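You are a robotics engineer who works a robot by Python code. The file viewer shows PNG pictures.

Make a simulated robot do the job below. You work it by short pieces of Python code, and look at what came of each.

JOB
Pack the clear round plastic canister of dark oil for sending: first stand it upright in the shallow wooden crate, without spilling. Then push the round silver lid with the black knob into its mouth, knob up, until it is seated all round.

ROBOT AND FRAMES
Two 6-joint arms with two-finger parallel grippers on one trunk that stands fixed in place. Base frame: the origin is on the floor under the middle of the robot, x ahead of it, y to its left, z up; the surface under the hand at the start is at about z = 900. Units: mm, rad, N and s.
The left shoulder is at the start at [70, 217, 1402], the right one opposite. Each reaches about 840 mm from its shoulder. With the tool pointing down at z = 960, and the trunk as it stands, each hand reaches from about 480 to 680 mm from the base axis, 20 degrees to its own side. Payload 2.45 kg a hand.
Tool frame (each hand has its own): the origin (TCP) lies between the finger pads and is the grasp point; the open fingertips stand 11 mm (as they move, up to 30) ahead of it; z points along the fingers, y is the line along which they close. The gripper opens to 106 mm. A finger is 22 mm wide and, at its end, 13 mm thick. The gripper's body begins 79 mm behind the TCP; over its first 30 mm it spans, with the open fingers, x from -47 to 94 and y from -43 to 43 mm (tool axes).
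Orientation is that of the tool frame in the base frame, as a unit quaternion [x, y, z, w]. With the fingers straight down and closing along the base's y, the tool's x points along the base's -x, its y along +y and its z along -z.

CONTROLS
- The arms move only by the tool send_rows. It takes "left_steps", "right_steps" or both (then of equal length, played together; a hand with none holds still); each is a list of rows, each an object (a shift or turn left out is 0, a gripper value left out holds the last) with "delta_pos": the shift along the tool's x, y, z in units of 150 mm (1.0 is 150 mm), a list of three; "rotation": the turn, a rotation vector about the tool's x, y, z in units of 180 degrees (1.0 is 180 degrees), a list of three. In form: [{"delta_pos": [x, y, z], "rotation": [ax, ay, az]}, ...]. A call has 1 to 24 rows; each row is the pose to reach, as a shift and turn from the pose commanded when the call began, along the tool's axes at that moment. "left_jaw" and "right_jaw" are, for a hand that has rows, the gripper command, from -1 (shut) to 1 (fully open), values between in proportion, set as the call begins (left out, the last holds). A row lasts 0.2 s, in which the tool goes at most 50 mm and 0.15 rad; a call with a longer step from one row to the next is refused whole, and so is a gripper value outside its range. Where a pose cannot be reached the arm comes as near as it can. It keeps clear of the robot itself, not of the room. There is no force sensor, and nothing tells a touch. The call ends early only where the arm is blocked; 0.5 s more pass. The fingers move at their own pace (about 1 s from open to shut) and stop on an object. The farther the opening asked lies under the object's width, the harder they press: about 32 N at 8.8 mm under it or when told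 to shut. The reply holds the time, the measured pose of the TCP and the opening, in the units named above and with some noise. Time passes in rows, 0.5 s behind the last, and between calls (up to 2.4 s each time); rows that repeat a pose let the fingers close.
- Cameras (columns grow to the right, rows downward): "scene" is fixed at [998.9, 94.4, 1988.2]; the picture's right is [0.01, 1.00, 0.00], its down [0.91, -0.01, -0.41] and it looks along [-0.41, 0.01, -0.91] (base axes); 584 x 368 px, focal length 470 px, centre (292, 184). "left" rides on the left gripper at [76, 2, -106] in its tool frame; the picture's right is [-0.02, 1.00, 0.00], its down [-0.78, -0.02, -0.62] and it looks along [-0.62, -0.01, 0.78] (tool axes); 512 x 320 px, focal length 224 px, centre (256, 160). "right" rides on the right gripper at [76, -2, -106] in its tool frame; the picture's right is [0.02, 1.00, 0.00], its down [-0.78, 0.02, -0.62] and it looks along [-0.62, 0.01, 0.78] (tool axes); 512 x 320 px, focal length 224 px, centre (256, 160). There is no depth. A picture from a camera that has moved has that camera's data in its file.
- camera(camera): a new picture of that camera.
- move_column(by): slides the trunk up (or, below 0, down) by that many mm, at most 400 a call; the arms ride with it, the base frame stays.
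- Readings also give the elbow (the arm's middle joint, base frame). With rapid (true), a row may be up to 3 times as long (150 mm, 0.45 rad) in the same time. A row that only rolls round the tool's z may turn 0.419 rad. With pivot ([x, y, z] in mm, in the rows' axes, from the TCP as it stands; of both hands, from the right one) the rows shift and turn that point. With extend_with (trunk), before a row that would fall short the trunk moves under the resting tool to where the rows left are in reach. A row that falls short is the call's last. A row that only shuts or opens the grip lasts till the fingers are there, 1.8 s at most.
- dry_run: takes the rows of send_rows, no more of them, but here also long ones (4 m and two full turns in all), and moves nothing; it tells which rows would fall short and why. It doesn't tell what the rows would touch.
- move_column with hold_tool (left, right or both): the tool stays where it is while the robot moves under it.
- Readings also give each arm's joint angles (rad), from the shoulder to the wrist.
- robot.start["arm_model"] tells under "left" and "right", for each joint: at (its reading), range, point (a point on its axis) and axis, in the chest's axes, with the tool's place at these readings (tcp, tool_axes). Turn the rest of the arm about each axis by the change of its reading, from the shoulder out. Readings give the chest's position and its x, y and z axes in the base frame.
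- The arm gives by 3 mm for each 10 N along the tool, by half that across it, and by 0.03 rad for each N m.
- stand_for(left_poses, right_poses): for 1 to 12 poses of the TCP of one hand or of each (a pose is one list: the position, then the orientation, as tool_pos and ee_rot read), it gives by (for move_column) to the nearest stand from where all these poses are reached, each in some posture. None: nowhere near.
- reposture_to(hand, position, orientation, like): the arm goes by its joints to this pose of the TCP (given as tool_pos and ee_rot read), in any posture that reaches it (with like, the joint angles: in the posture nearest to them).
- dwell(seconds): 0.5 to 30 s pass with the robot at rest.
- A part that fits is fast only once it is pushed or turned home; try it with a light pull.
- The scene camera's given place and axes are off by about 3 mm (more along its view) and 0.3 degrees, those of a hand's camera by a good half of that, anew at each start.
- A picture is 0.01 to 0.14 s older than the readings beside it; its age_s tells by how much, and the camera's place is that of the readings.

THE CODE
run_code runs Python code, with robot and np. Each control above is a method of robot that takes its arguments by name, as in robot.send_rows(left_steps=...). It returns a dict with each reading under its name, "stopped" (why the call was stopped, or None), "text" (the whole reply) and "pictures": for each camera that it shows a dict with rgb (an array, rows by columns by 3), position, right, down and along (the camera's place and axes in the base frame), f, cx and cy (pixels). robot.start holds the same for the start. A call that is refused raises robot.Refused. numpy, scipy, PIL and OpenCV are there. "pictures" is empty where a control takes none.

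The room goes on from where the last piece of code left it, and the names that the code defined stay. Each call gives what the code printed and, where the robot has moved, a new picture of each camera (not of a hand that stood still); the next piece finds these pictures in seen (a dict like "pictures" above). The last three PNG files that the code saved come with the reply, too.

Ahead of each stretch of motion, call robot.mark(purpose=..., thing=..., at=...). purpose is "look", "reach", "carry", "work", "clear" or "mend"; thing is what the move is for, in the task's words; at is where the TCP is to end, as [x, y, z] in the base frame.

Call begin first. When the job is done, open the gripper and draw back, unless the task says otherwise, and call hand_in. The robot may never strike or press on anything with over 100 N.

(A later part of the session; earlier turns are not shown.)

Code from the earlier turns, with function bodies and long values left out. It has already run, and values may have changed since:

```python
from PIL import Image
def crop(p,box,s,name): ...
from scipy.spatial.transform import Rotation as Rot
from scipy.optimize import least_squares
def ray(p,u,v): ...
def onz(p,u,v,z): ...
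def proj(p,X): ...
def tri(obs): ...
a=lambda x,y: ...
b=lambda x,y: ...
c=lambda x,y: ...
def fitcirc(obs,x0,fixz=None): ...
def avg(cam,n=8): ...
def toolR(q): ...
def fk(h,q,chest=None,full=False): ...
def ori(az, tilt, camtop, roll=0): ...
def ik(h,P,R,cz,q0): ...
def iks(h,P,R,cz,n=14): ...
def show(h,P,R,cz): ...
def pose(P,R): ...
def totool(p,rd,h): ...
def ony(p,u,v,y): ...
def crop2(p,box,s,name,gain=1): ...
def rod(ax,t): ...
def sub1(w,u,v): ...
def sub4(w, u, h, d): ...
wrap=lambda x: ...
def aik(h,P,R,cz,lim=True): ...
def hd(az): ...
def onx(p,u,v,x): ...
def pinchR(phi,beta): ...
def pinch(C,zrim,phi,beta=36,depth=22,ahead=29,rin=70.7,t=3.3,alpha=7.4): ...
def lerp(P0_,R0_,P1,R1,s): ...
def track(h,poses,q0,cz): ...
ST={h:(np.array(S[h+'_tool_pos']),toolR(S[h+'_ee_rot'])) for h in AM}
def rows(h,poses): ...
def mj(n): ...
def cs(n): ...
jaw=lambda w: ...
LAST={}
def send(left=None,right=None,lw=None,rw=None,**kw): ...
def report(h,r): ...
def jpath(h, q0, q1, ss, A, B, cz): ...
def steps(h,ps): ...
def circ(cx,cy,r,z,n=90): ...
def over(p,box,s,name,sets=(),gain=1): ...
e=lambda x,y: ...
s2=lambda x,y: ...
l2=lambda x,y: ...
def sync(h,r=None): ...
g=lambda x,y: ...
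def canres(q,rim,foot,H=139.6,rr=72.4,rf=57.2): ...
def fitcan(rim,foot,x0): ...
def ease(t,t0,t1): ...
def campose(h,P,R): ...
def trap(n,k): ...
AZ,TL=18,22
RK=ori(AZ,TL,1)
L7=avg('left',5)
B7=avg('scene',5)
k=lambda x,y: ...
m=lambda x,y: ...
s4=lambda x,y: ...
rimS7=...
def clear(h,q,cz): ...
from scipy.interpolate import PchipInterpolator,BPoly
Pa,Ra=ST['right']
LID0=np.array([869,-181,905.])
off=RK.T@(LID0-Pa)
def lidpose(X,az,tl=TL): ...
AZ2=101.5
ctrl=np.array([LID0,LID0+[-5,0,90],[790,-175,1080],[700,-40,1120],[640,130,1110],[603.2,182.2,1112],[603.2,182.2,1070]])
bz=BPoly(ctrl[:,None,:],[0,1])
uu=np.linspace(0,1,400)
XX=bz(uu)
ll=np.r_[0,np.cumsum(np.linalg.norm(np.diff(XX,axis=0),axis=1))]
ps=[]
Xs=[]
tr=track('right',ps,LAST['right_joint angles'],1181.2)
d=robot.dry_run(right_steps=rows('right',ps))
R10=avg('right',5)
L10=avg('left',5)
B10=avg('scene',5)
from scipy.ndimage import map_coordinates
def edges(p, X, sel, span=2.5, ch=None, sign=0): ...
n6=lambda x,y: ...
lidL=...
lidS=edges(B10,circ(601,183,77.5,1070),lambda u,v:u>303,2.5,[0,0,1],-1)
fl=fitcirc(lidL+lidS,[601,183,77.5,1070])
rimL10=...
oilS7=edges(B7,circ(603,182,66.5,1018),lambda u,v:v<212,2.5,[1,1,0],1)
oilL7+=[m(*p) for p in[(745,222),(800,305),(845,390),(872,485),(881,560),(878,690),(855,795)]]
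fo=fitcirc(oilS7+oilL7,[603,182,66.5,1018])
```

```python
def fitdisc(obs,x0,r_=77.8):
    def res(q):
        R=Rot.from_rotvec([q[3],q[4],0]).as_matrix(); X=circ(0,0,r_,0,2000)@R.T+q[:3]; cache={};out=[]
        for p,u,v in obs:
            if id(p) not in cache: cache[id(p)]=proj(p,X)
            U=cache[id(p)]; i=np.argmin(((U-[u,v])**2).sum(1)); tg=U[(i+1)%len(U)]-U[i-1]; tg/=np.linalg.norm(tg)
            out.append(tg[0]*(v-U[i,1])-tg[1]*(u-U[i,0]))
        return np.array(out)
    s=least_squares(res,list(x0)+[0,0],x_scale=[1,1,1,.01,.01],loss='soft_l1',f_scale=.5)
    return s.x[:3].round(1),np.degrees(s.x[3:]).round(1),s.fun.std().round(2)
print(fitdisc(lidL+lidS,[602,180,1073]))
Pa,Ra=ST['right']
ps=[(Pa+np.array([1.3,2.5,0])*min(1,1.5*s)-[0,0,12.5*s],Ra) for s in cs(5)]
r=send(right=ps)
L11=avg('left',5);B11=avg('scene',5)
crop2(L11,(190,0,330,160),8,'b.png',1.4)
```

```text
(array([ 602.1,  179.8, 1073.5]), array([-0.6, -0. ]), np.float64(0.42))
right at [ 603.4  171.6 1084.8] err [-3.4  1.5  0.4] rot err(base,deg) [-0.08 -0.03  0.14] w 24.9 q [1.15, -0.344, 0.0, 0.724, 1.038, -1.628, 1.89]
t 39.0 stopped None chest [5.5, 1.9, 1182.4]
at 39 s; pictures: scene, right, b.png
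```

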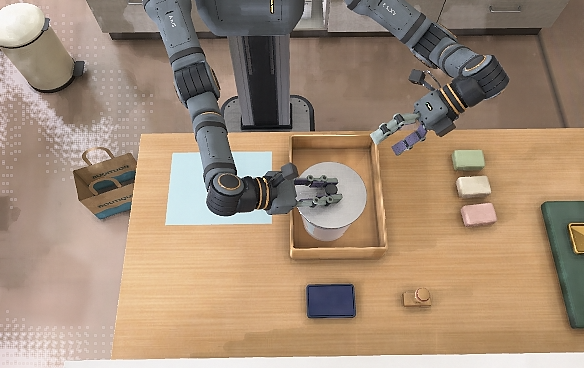

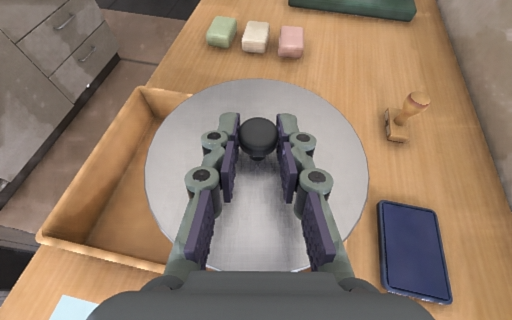

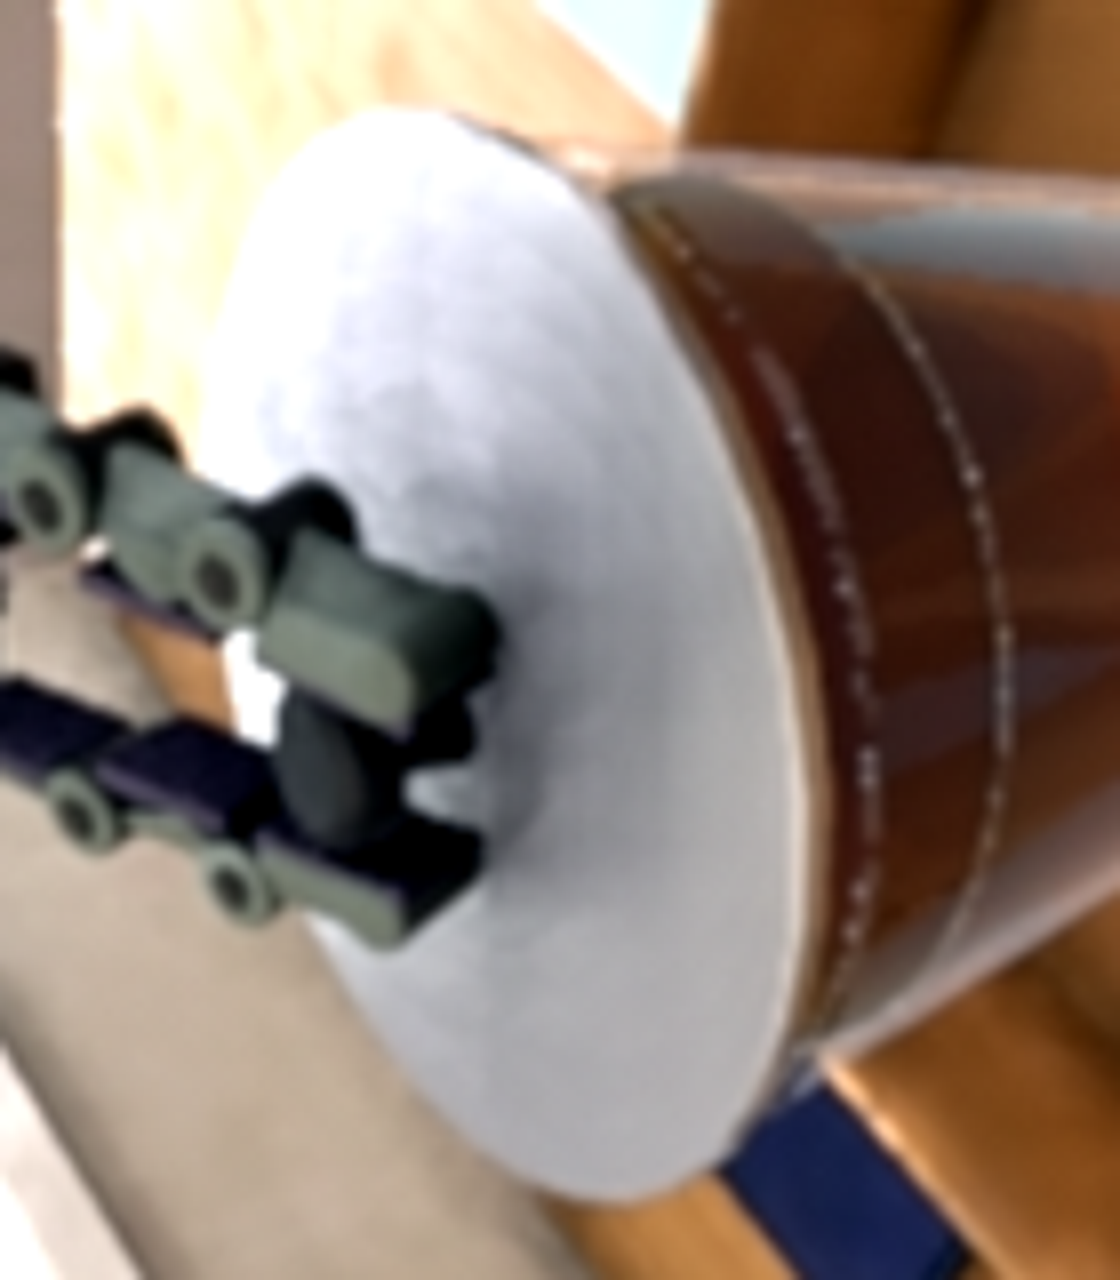

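```python
Pa,Ra=ST['right']; Zfree=LAST['right_tool_pos'][2]; PH=Pa+[1.2,-.5,0]
robot.mark(purpose='work',thing='silver lid with the black knob',at=[604,171,1075])
ps=[(Pa+np.array([1.2,-.5,0])*min(1,4*s)-[0,0,14*s],Ra) for s in cs(7)]
r=send(right=ps)
L12=avg('left',5);B12=avg('scene',5)
crop2(L12,(190,0,330,160),8,'b.png',1.4)
print('went down',Zfree-LAST['right_tool_pos'][2])
```

```text
right at [ 605.2  169.3 1073.9] err [-2.8 -0.3  3.5] rot err(base,deg) [ 0.04 -0.04  0.03] w 24.9 q [1.143, -0.337, 0.0, 0.696, 1.042, -1.616, 1.859]
t 40.5 stopped None chest [3.8, 1.8, 1183.5]
went down 10.899999999999864
at 41 s; pictures: scene, right, b.png
```

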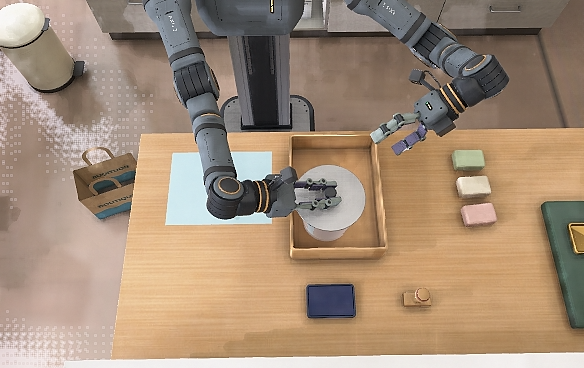

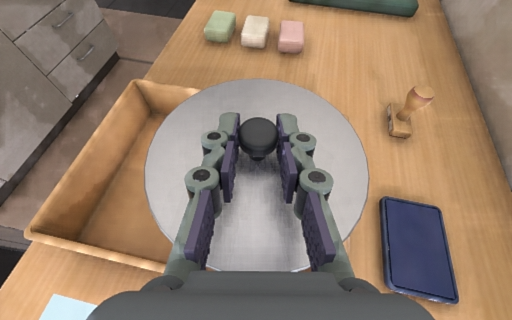

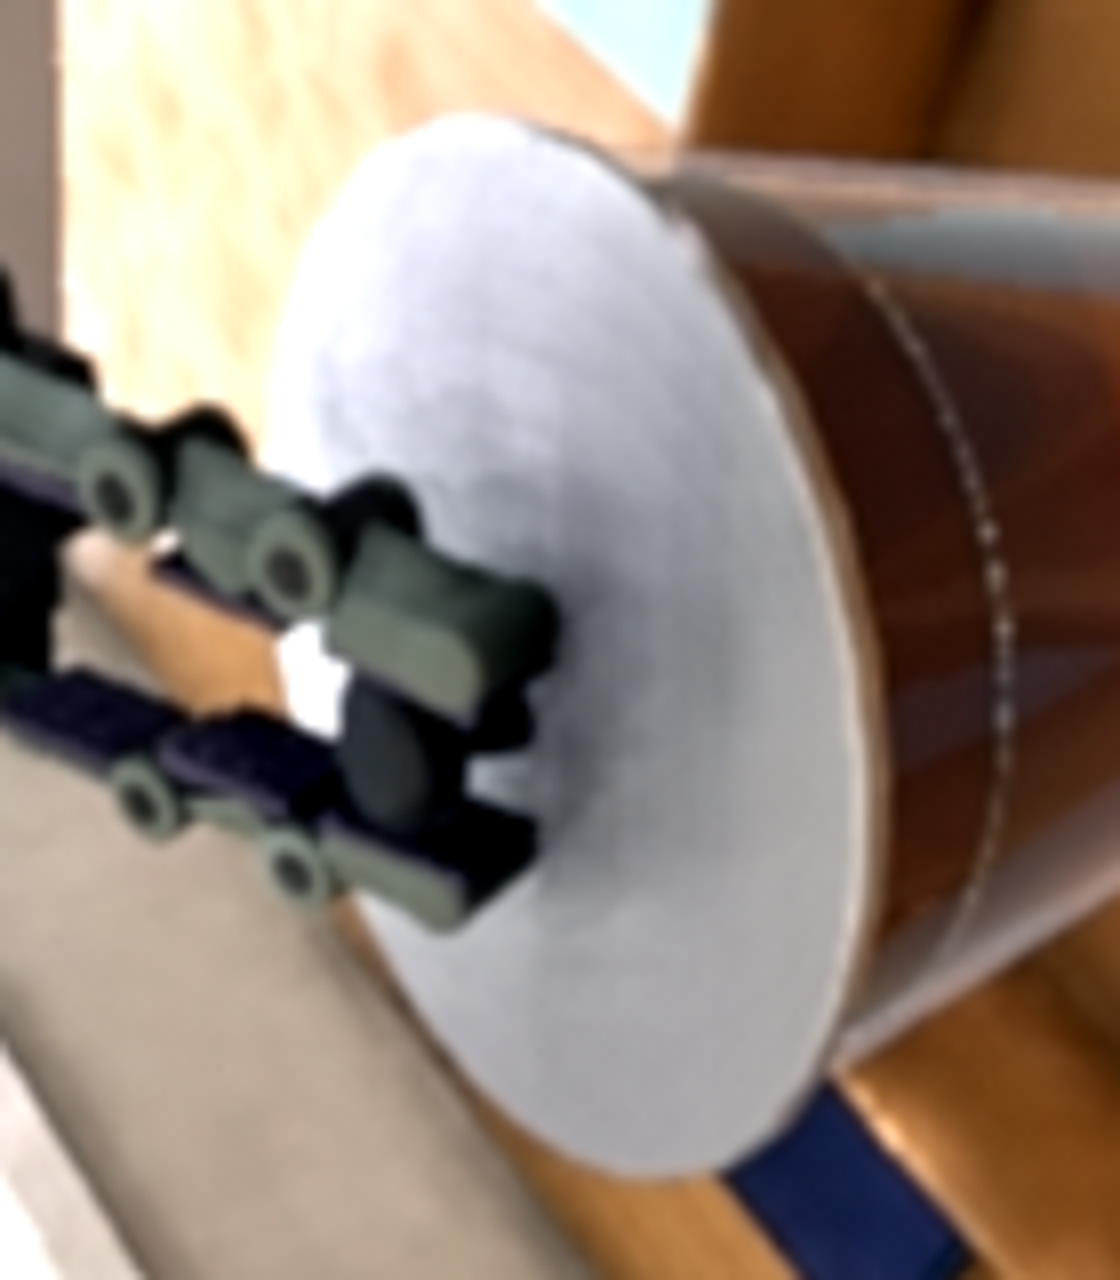

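```python
def silL(p,cx,cy,z):
    # lid outline in the left picture: the bright top face against the darker flange side or background
    X=circ(cx,cy,77.6,z,120)
    return edges(p,X,lambda u,v:(u>272 and v>28) or (v>125 and u>240),2.2,[0,0,1],-1)
def lidfit(pl,ps_,x0):
    x=np.array(x0,float)
    for it in range(3):
        ol=silL(pl,*x); os_=edges(ps_,circ(x[0],x[1],77.6,x[2]),lambda u,v:u>303 and v<212,2.2,[0,0,1],-1)
        f=fitdisc(ol+os_,x,77.6); x=f[0]
    return f,len(ol),len(os_)
print(lidfit(L10,B10,[602,180,1073]));print(lidfit(L11,B11,[602.4,182.8,1060.7]));f12=lidfit(L12,B12,[603.5,181,1051]);print(f12)
over(L12,(190,0,330,160),8,'b.png',[(circ(*f12[0][0][:2],77.6,f12[0][0][2]),'red'),(circ(603.2,182.3,73,1047.4),'blue'),(circ(603.3,182.2,67.3,1017.1),'lime')],1.4)
over(B12,(280,150,380,250),10,'c.png',[],1.5)
```

```text
((array([ 602.8,  180.7, 1074.2]), array([-1.3, -0.4]), np.float64(0.27)), 36, 43)
((array([ 604.2,  182.5, 1061.8]), array([-0.7, -0.3]), np.float64(0.28)), 54, 43)
((array([ 605.8,  181.5, 1050.5]), array([-0.6, -0.5]), np.float64(0.26)), 60, 41)
at 41 s; pictures: b.png, c.png
```

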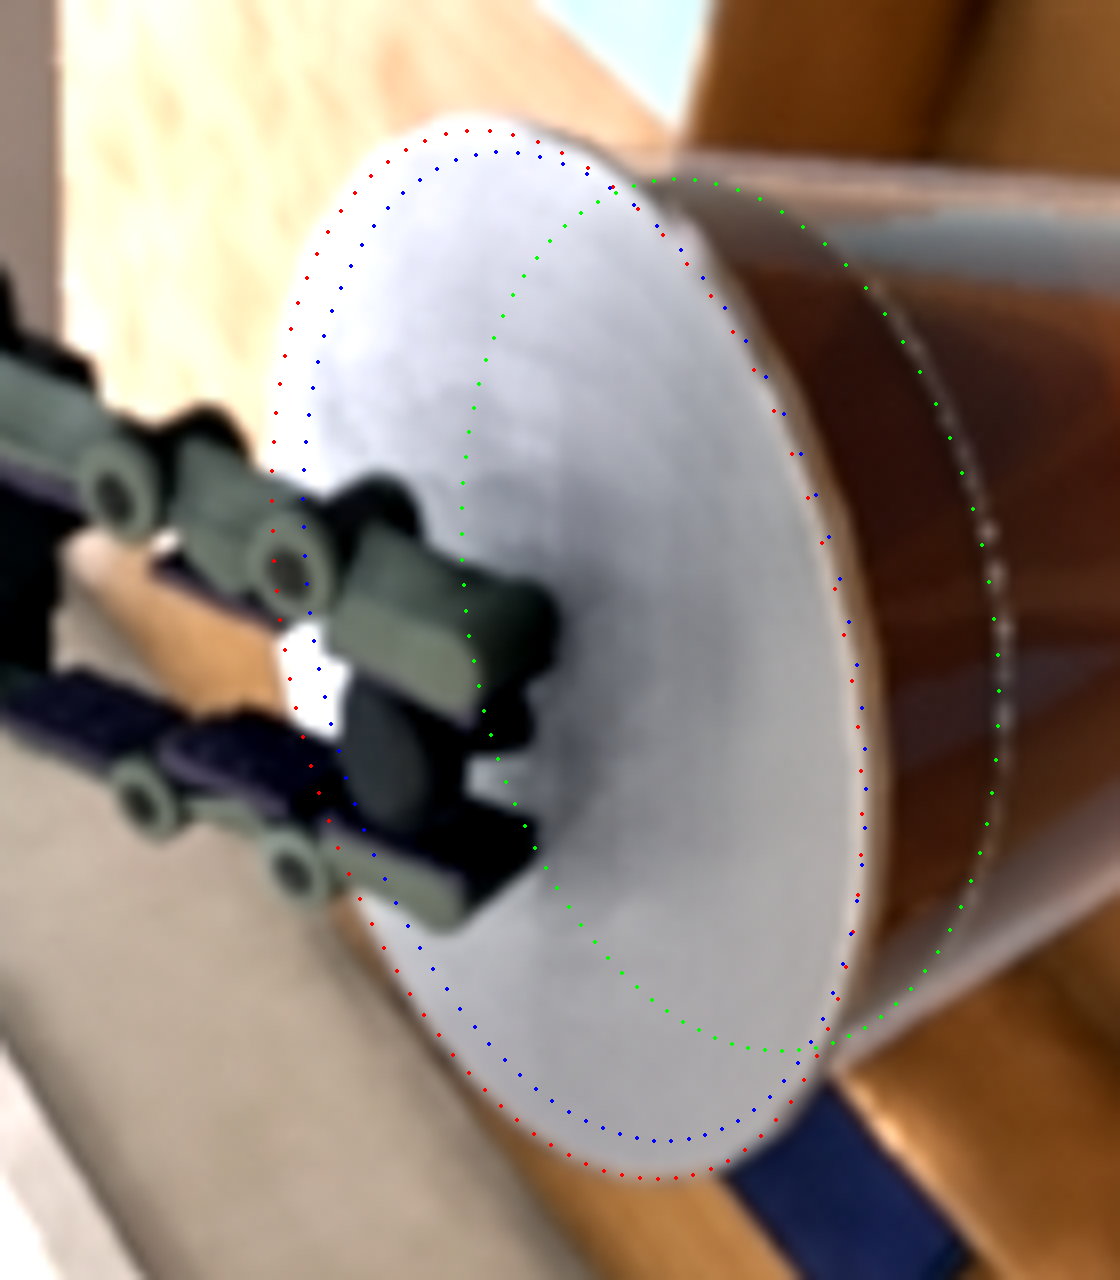

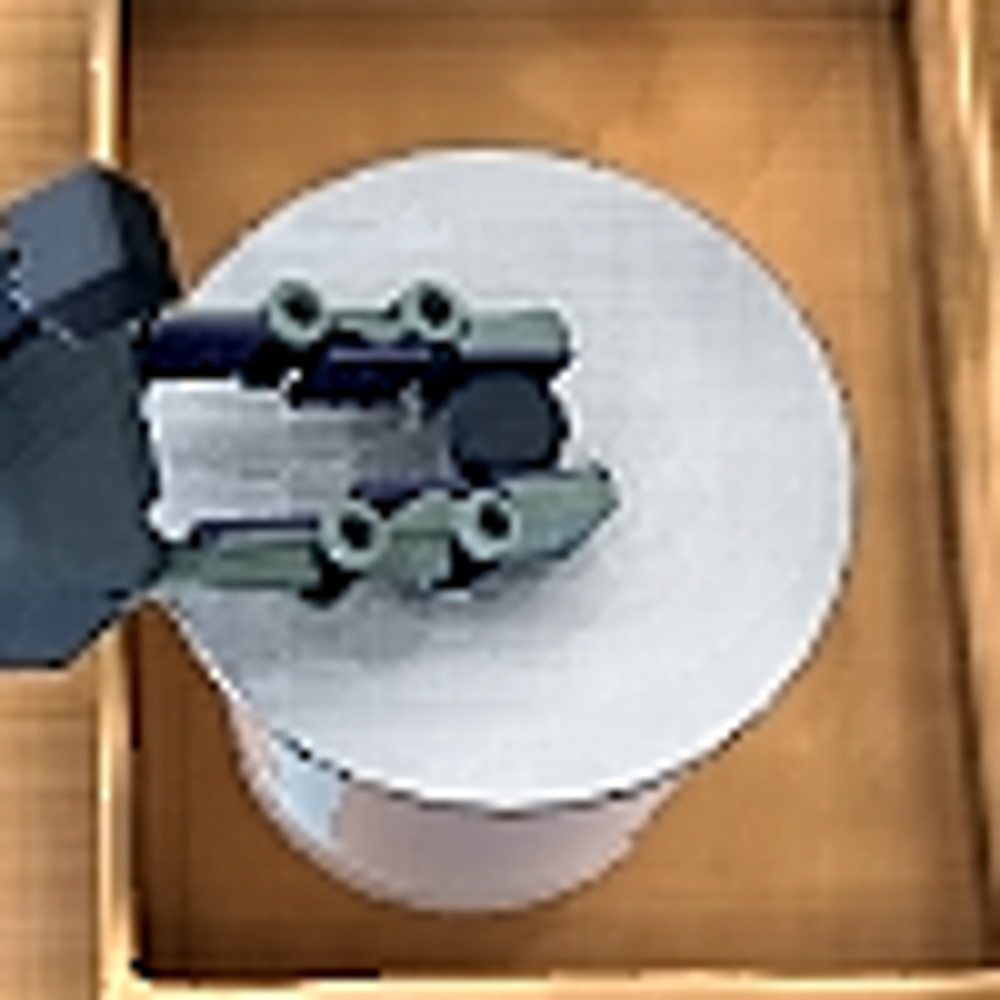

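```python
Pa,Ra=ST['right']
ps=[(Pa-[0,0,4*s],Ra) for s in cs(4)]
r=send(right=ps)
L13=avg('left',5);B13=avg('scene',5);R13=avg('right',3)
print(lidfit(L13,B13,[604.5,181,1050]))
crop2(L13,(190,0,330,160),8,'b.png',1.4)
crop2(R13,(125,40,385,285),5,'a.png',1.3)
```

```text
right at [ 606.8  168.8 1072.8] err [-1.2 -0.8  6.4] rot err(base,deg) [ 0.36 -0.3   0.03] w 24.9 q [1.138, -0.337, 0.0, 0.7, 1.045, -1.611, 1.854]
t 41.5 stopped None chest [3.6, 1.4, 1182.4]
((array([ 605.3,  180.3, 1050.7]), array([ 0.2, -0.4]), np.float64(0.28)), 59, 41)
at 41 s; pictures: scene, b.png, a.png
```

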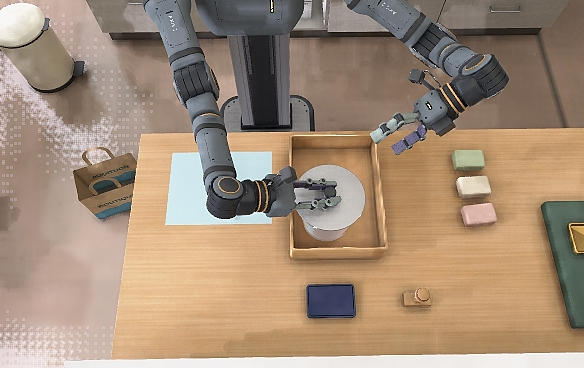

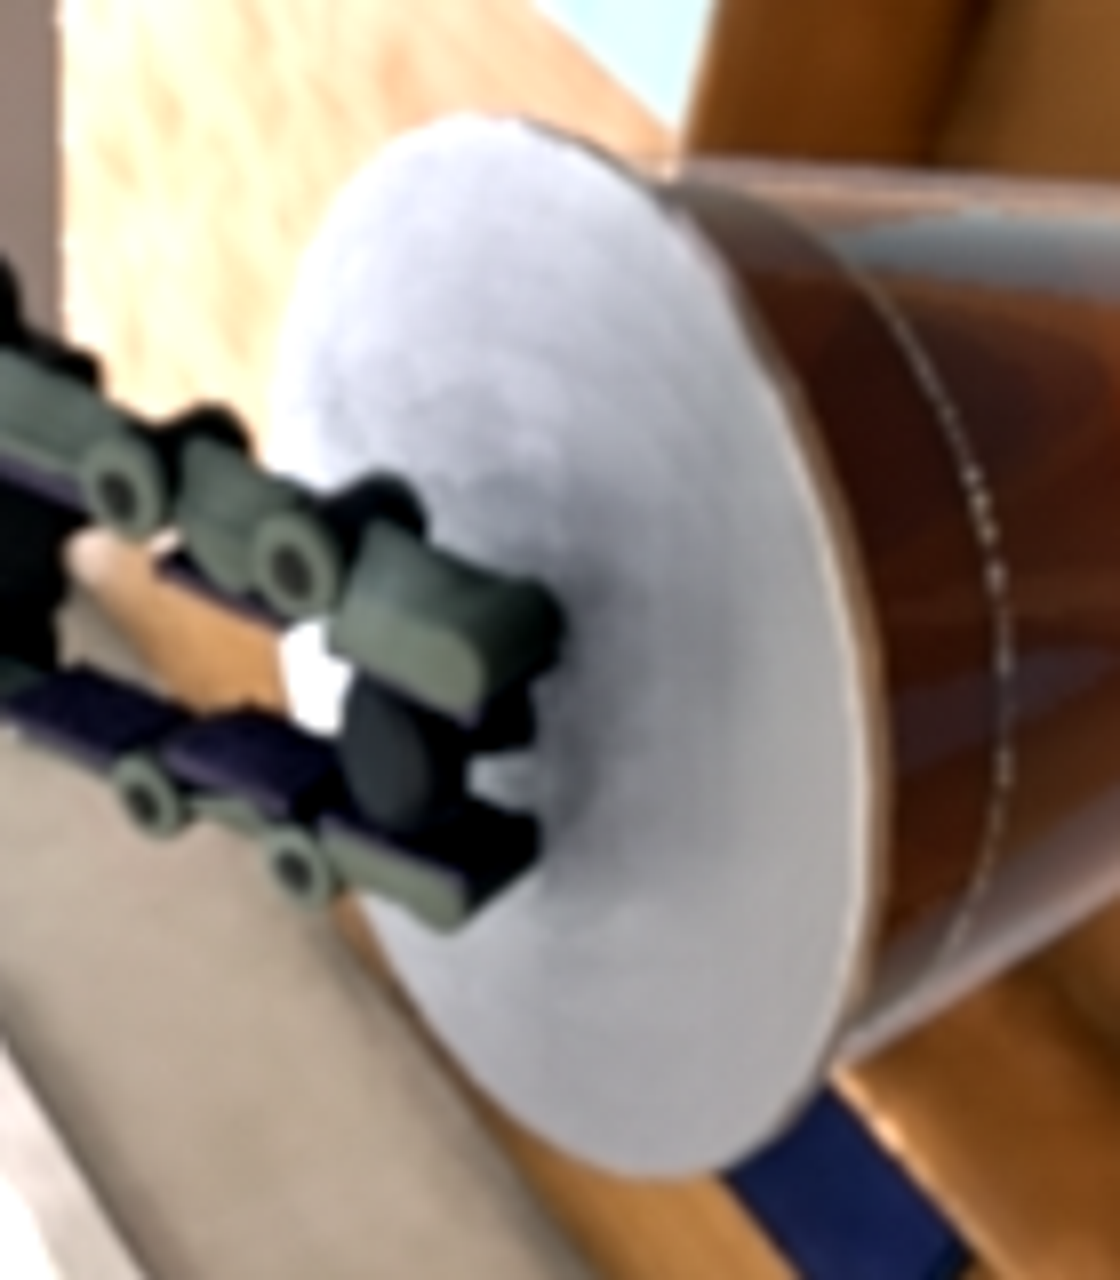

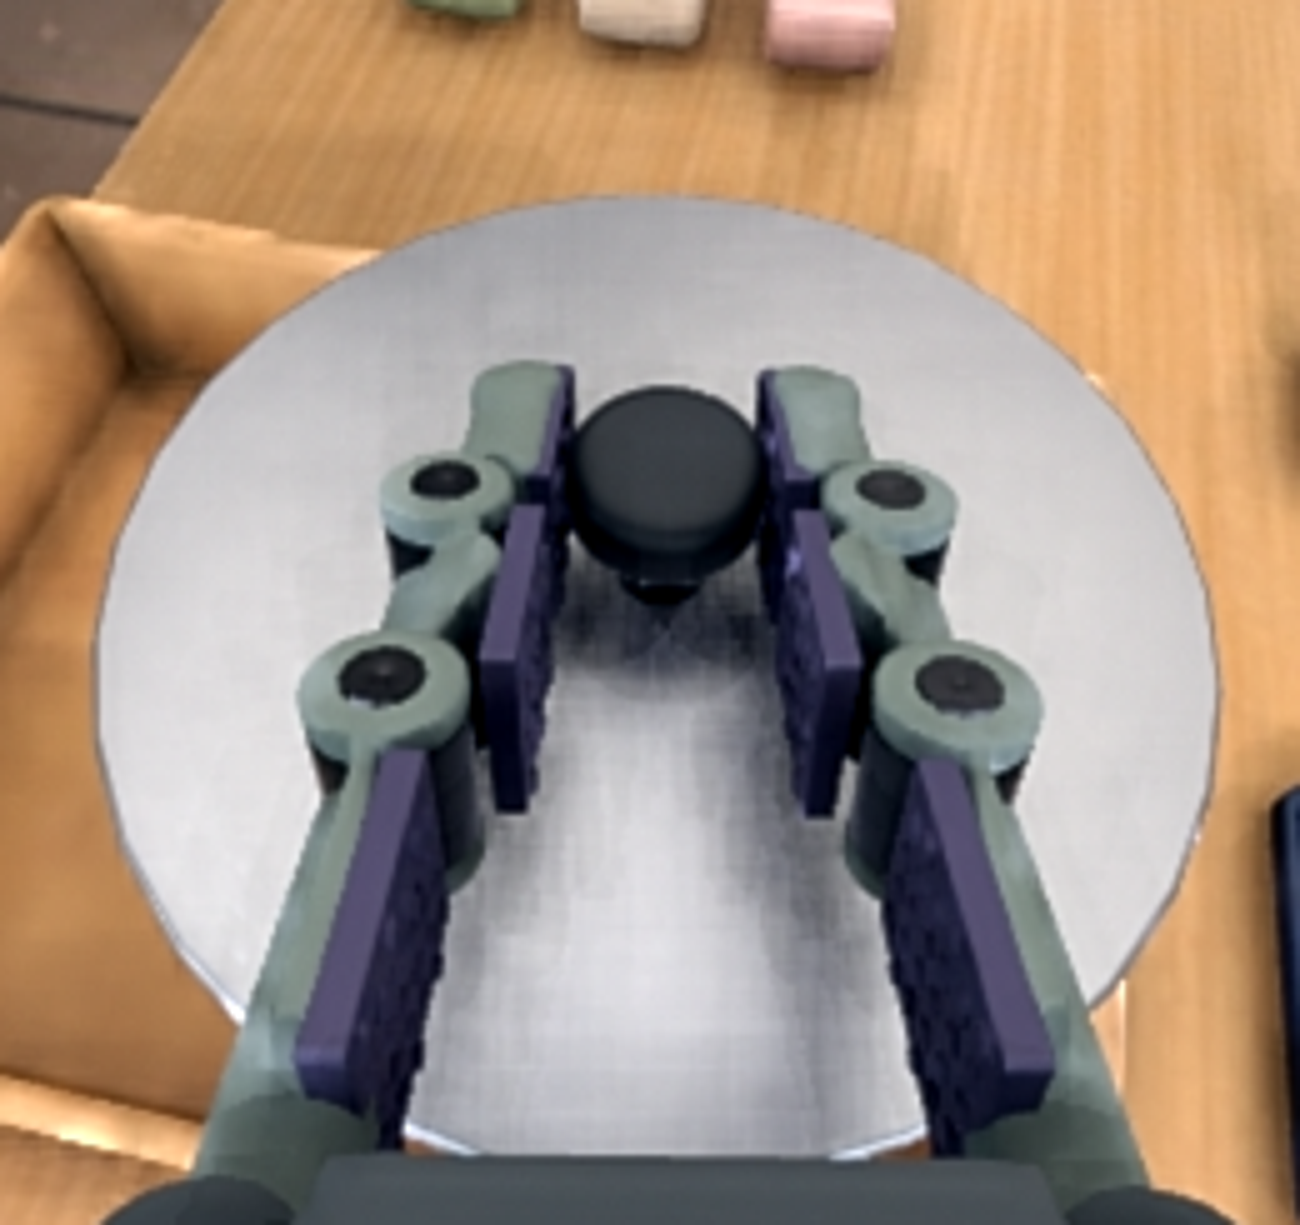

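```python
Pa,Ra=ST['right']
robot.mark(purpose='work',thing='silver lid with the black knob',at=[605,170,1076])
ps=[(Pa+[0,0,10.2*s],Ra) for s in cs(6)]
r=send(right=ps)
L14=avg('left',5);B14=avg('scene',5)
print(lidfit(L14,B14,[604.5,181,1050]))
crop2(L14,(190,0,380,160),7,'b.png',1.4)
crop2(L13,(190,0,380,160),7,'a.png',1.4)
```

```text
right at [ 606.3  170.  1076.7] err [-1.7  0.4  0.1] rot err(base,deg) [-0.18 -0.06  0.02] w 24.9 q [1.147, -0.339, 0.0, 0.703, 1.038, -1.62, 1.868]
t 43.0 stopped None chest [3.9, 2.2, 1182.4]
((array([ 605.9,  179.9, 1054.4]), array([-0.1, -0.3]), np.float64(0.23)), 61, 41)
at 43 s; pictures: scene, right, b.png, a.png
```

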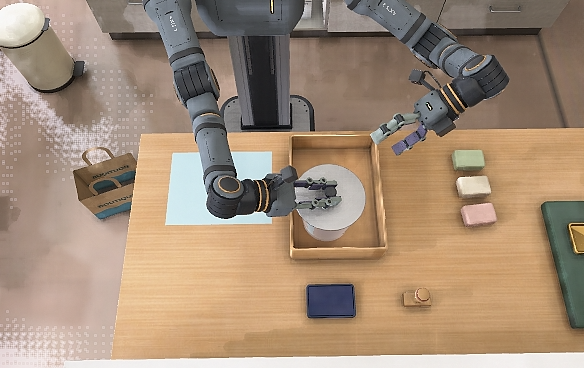

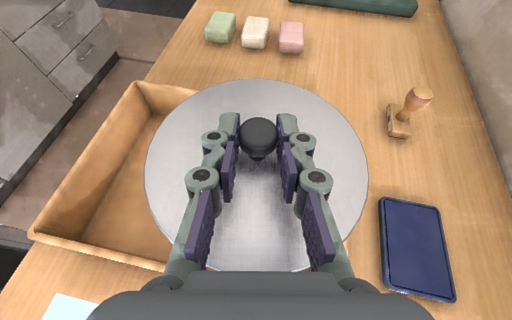

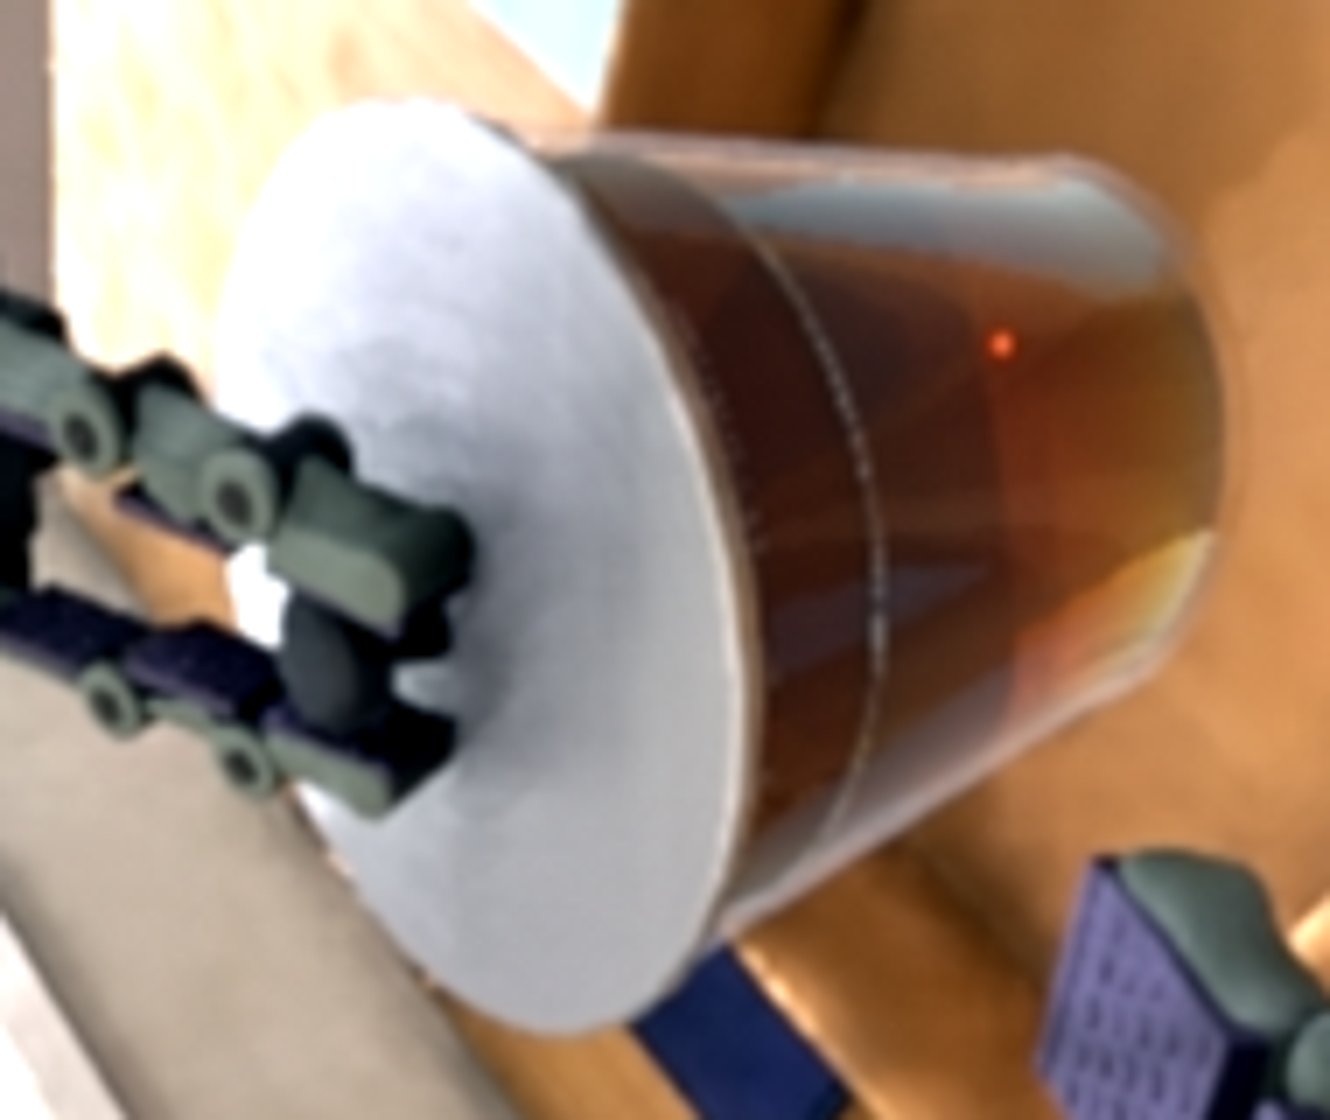

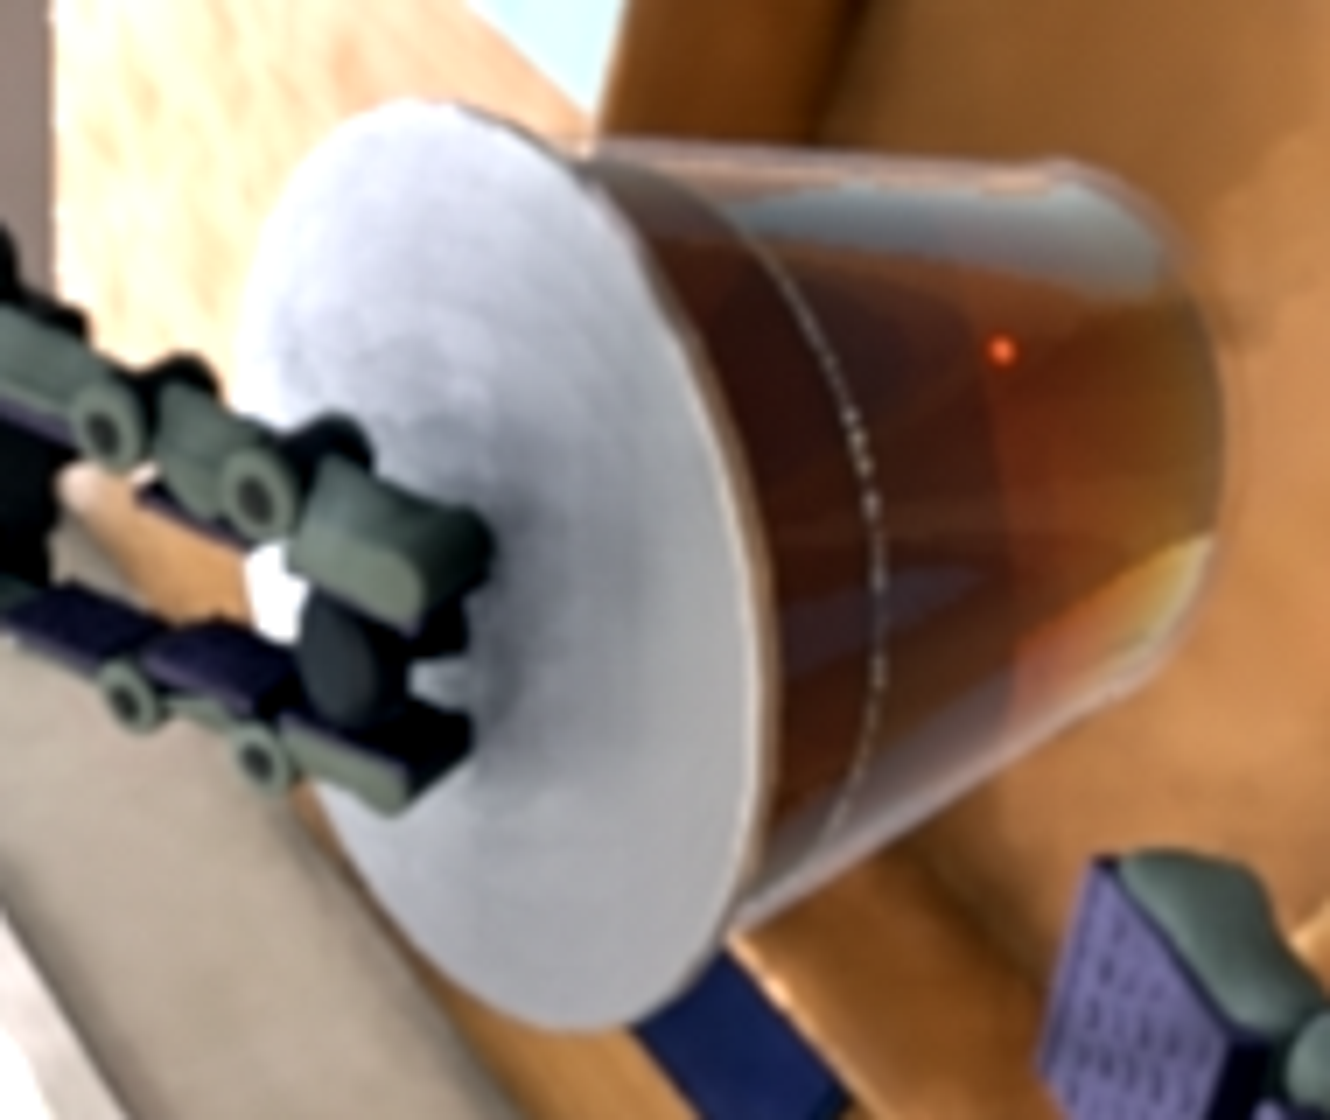

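```python
def ringfit(obs,x0,z,r_=None):
    P=np.array([onz(p,u,v,z)[:2] for p,u,v in obs])
    f=lambda q:np.hypot(*(P-q[:2]).T)-(q[2] if r_ is None else r_)
    s=least_squares(f,list(x0)+([75] if r_ is None else []),loss='soft_l1',f_scale=.5); return s.x.round(2),s.fun.std().round(2),len(P)
ol=edges(B7,circ(869,-181,77.8,905,180),lambda u,v:v<356,2.2,[0,0,1],-1); print('lid on table',ringfit(ol,[869,-181],905))
for n,B,z in(('B10',B10,1073.5),('B11',B11,1061),('B12',B12,1050.5),('B13',B13,1050.3),('B14',B14,1054)):
    x=[604,181]
    for it in range(2):
        o=edges(B,circ(*x,77.6,z,180),lambda u,v:u>303 and v<212,2.2,[0,0,1],-1); x=ringfit(o,x,z)[0][:2]
    print(n,ringfit(o,x,z),ringfit(o,x,z,77.6))
o=edges(B7,circ(603,182,67,1017,180),lambda u,v:v<212,2.2,[1,1,0],1); print('oil',ringfit(o,[603,182],1017))
for n,B in(('B7',B7),('B10',B10),('B11',B11),('B12',B12),('B13',B13),('B14',B14)):
    o=edges(B,circ(603,182,57,907,180),lambda u,v:v>232,2.2,[-1,0,1],-1); print('foot',n,ringfit(o,[603,182],907,57))
crop2(L14,(250,10,325,150),9,'a.png',2.0);crop2(L13,(250,10,325,150),9,'b.png',2.0);crop2(L11,(250,10,325,150),9,'c.png',2.0)
im=Image.new('RGB',(675*3,1260))
for i,f in enumerate('cab'): im.paste(Image.open(f+'.png'),(675*i,0))
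import os
for f in 'abc': os.remove(f+'.png')
im.save('d.png')
for L_ in(L7,L10,L11,L12,L13,L14): print(L_['position'].round(1),L_['along'].round(4))
```

```text
lid on table (array([ 868.76, -181.59,   78.07]), np.float64(0.43), 126)
B10 (array([602.28, 180.05,  77.42]), np.float64(0.39), 87) (array([602.45, 179.9 ]), np.float64(0.4), 87)
B11 (array([603.56, 181.94,  77.51]), np.float64(0.42), 85) (array([603.65, 181.87]), np.float64(0.43), 85)
B12 (array([605.61, 180.95,  77.27]), np.float64(0.39), 82) (array([605.94, 180.69]), np.float64(0.4), 82)
B13 (array([604.9 , 180.66,  77.2 ]), np.float64(0.4), 83) (array([605.31, 180.36]), np.float64(0.42), 83)
B14 (array([605.71, 180.44,  77.27]), np.float64(0.41), 82) (array([606.04, 180.19]), np.float64(0.43), 82)
oil (array([603.52, 182.59,  67.42]), np.float64(1.07), 111)
foot B7 (array([602.84, 182.77]), np.float64(0.56), 53)
foot B10 (array([603.22, 182.73]), np.float64(0.47), 53)
foot B11 (array([603.22, 182.78]), np.float64(0.45), 53)
foot B12 (array([603.27, 182.76]), np.float64(0.46), 53)
foot B13 (array([603.29, 182.77]), np.float64(0.45), 53)
foot B14 (array([603.29, 182.72]), np.float64(0.46), 53)
[ 423.   352.2 1205.9] [ 0.8217 -0.3649 -0.4378]
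[ 422.5  352.7 1205. ] [ 0.8208 -0.3651 -0.4393]
[ 422.4  352.6 1205.1] [ 0.8208 -0.3651 -0.4393]
[ 421.9  352.6 1205.4] [ 0.821  -0.3651 -0.4389]
[ 422.   350.1 1205.8] [ 0.8218 -0.3635 -0.4388]
[ 423.   351.2 1206.3] [ 0.8205 -0.3668 -0.4384]
at 43 s; pictures: none, as the robot has not moved
```

View /workdir/runs/start0/d.png

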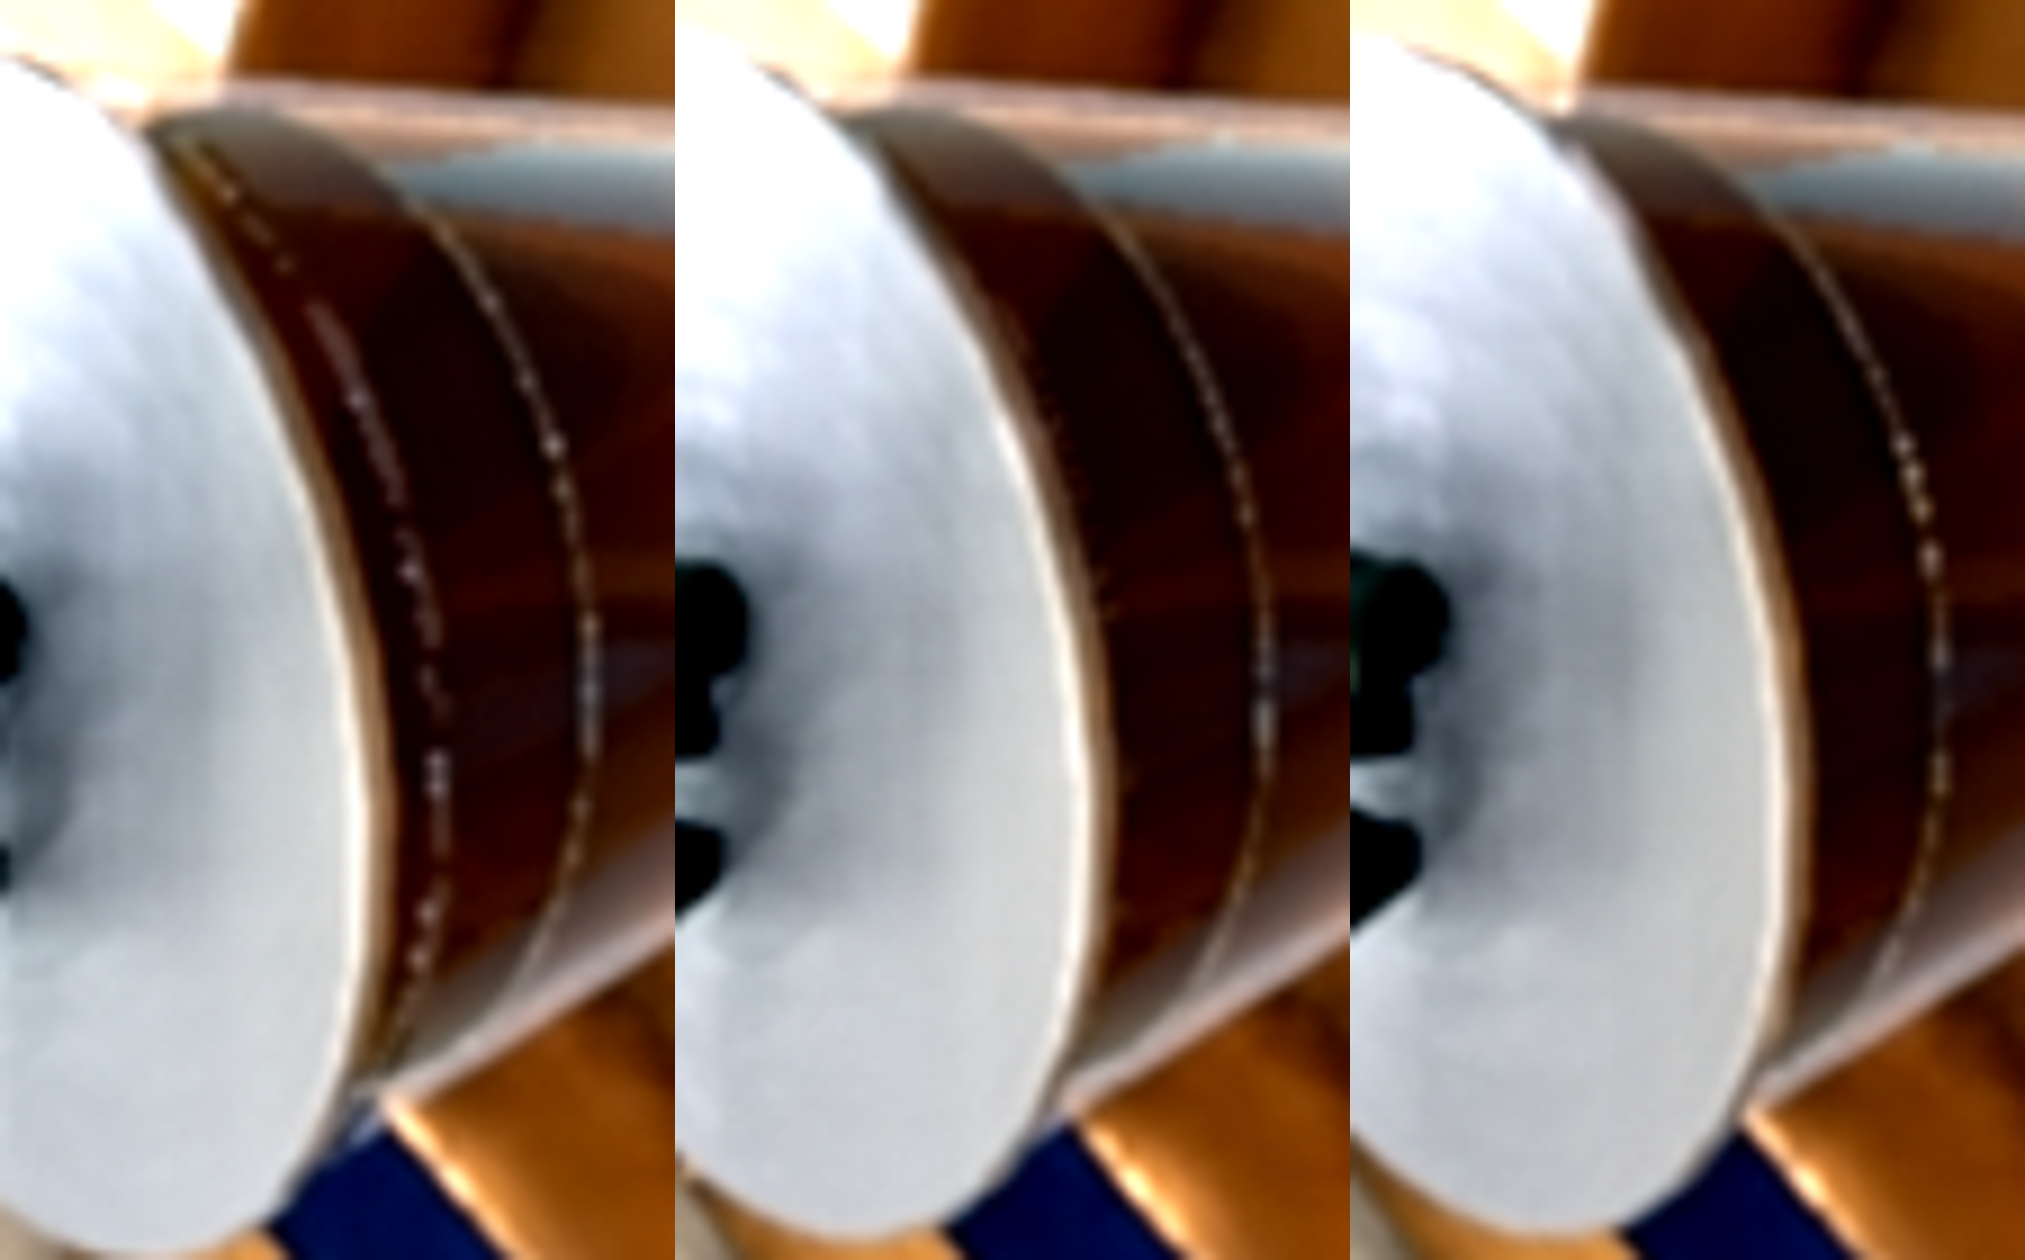

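```python
def lidxy(B,z):
    x=[604,181]
    for it in range(3):
        o=edges(B,circ(*x,77.4,z,180),lambda u,v:u>303 and v<212,2.2,[0,0,1],-1); x=ringfit(o,x,z)[0][:2]
    return ringfit(o,x,z)
Pa,Ra=ST['right']
robot.mark(purpose='mend',thing='silver lid with the black knob',at=[604,172,1076])
ps=[(Pa+np.array([-2.4,2.2,0])*s,Ra) for s in cs(3)]
r=send(right=ps)
L15=avg('left',5);B15=avg('scene',6)
f=lidfit(L15,B15,[603.5,182,1054]);print(f,lidxy(B15,1054))
crop2(L15,(190,0,380,160),7,'b.png',1.4)
```

```text
right at [ 603.6  171.9 1078. ] err [-2.   0.1  1.4] rot err(base,deg) [-0.18 -0.06  0.02] w 24.9 q [1.136, -0.346, 0.0, 0.726, 1.031, -1.623, 1.88]
t 43.9 stopped None chest [4.0, 2.3, 1182.4]
((array([ 603.6,  182.4, 1055.3]), array([-0.1, -0.3]), np.float64(0.24)), 61, 43) (array([603.02, 182.9 ,  77.52]), np.float64(0.41), 85)
at 44 s; pictures: scene, b.png
```

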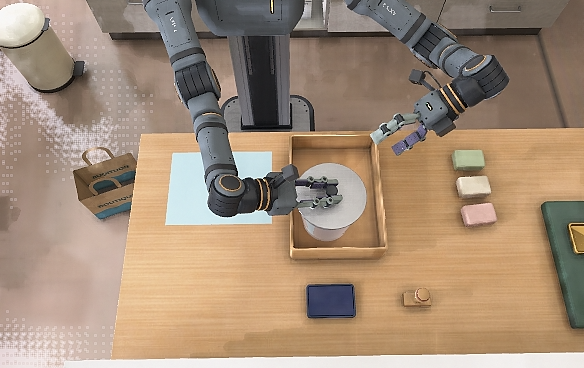

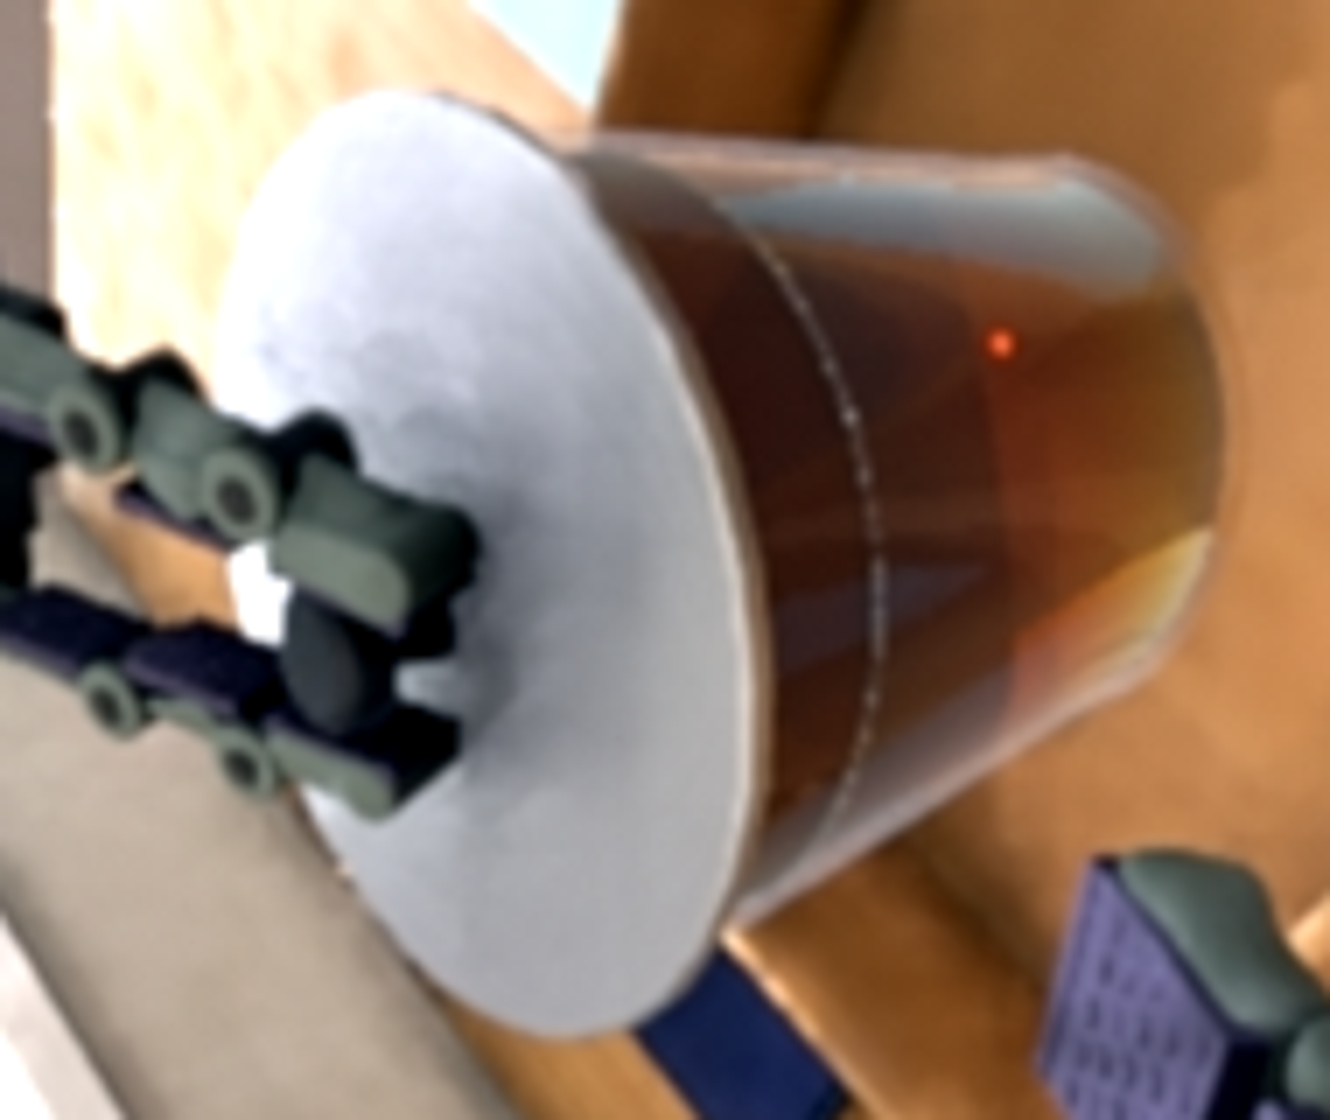

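```python
Pa,Ra=ST['right']
robot.mark(purpose='work',thing='silver lid with the black knob',at=[604,171,1072])
ps=[(Pa+np.array([-.6,.7,-10.5])*s,Ra) for s in cs(7)]
r=send(right=ps)
L16=avg('left',5);B16=avg('scene',6)
f=lidfit(L16,B16,[603.5,182,1050]);print(f,lidxy(B16,f[0][0][2]))
crop2(L16,(190,0,380,160),7,'b.png',1.4)
```

```text
right at [ 602.2  171.5 1074.2] err [-2.8 -1.   8.1] rot err(base,deg) [ 0.48 -0.19 -0.12] w 24.9 q [1.126, -0.346, 0.0, 0.721, 1.037, -1.614, 1.864]
t 45.3 stopped None chest [3.4, 1.5, 1182.9]
((array([ 602.4,  183.3, 1050.6]), array([-0.1, -0.7]), np.float64(0.25)), 61, 43) (array([602.6 , 183.17,  77.38]), np.float64(0.38), 85)
at 45 s; pictures: scene, right, b.png
```

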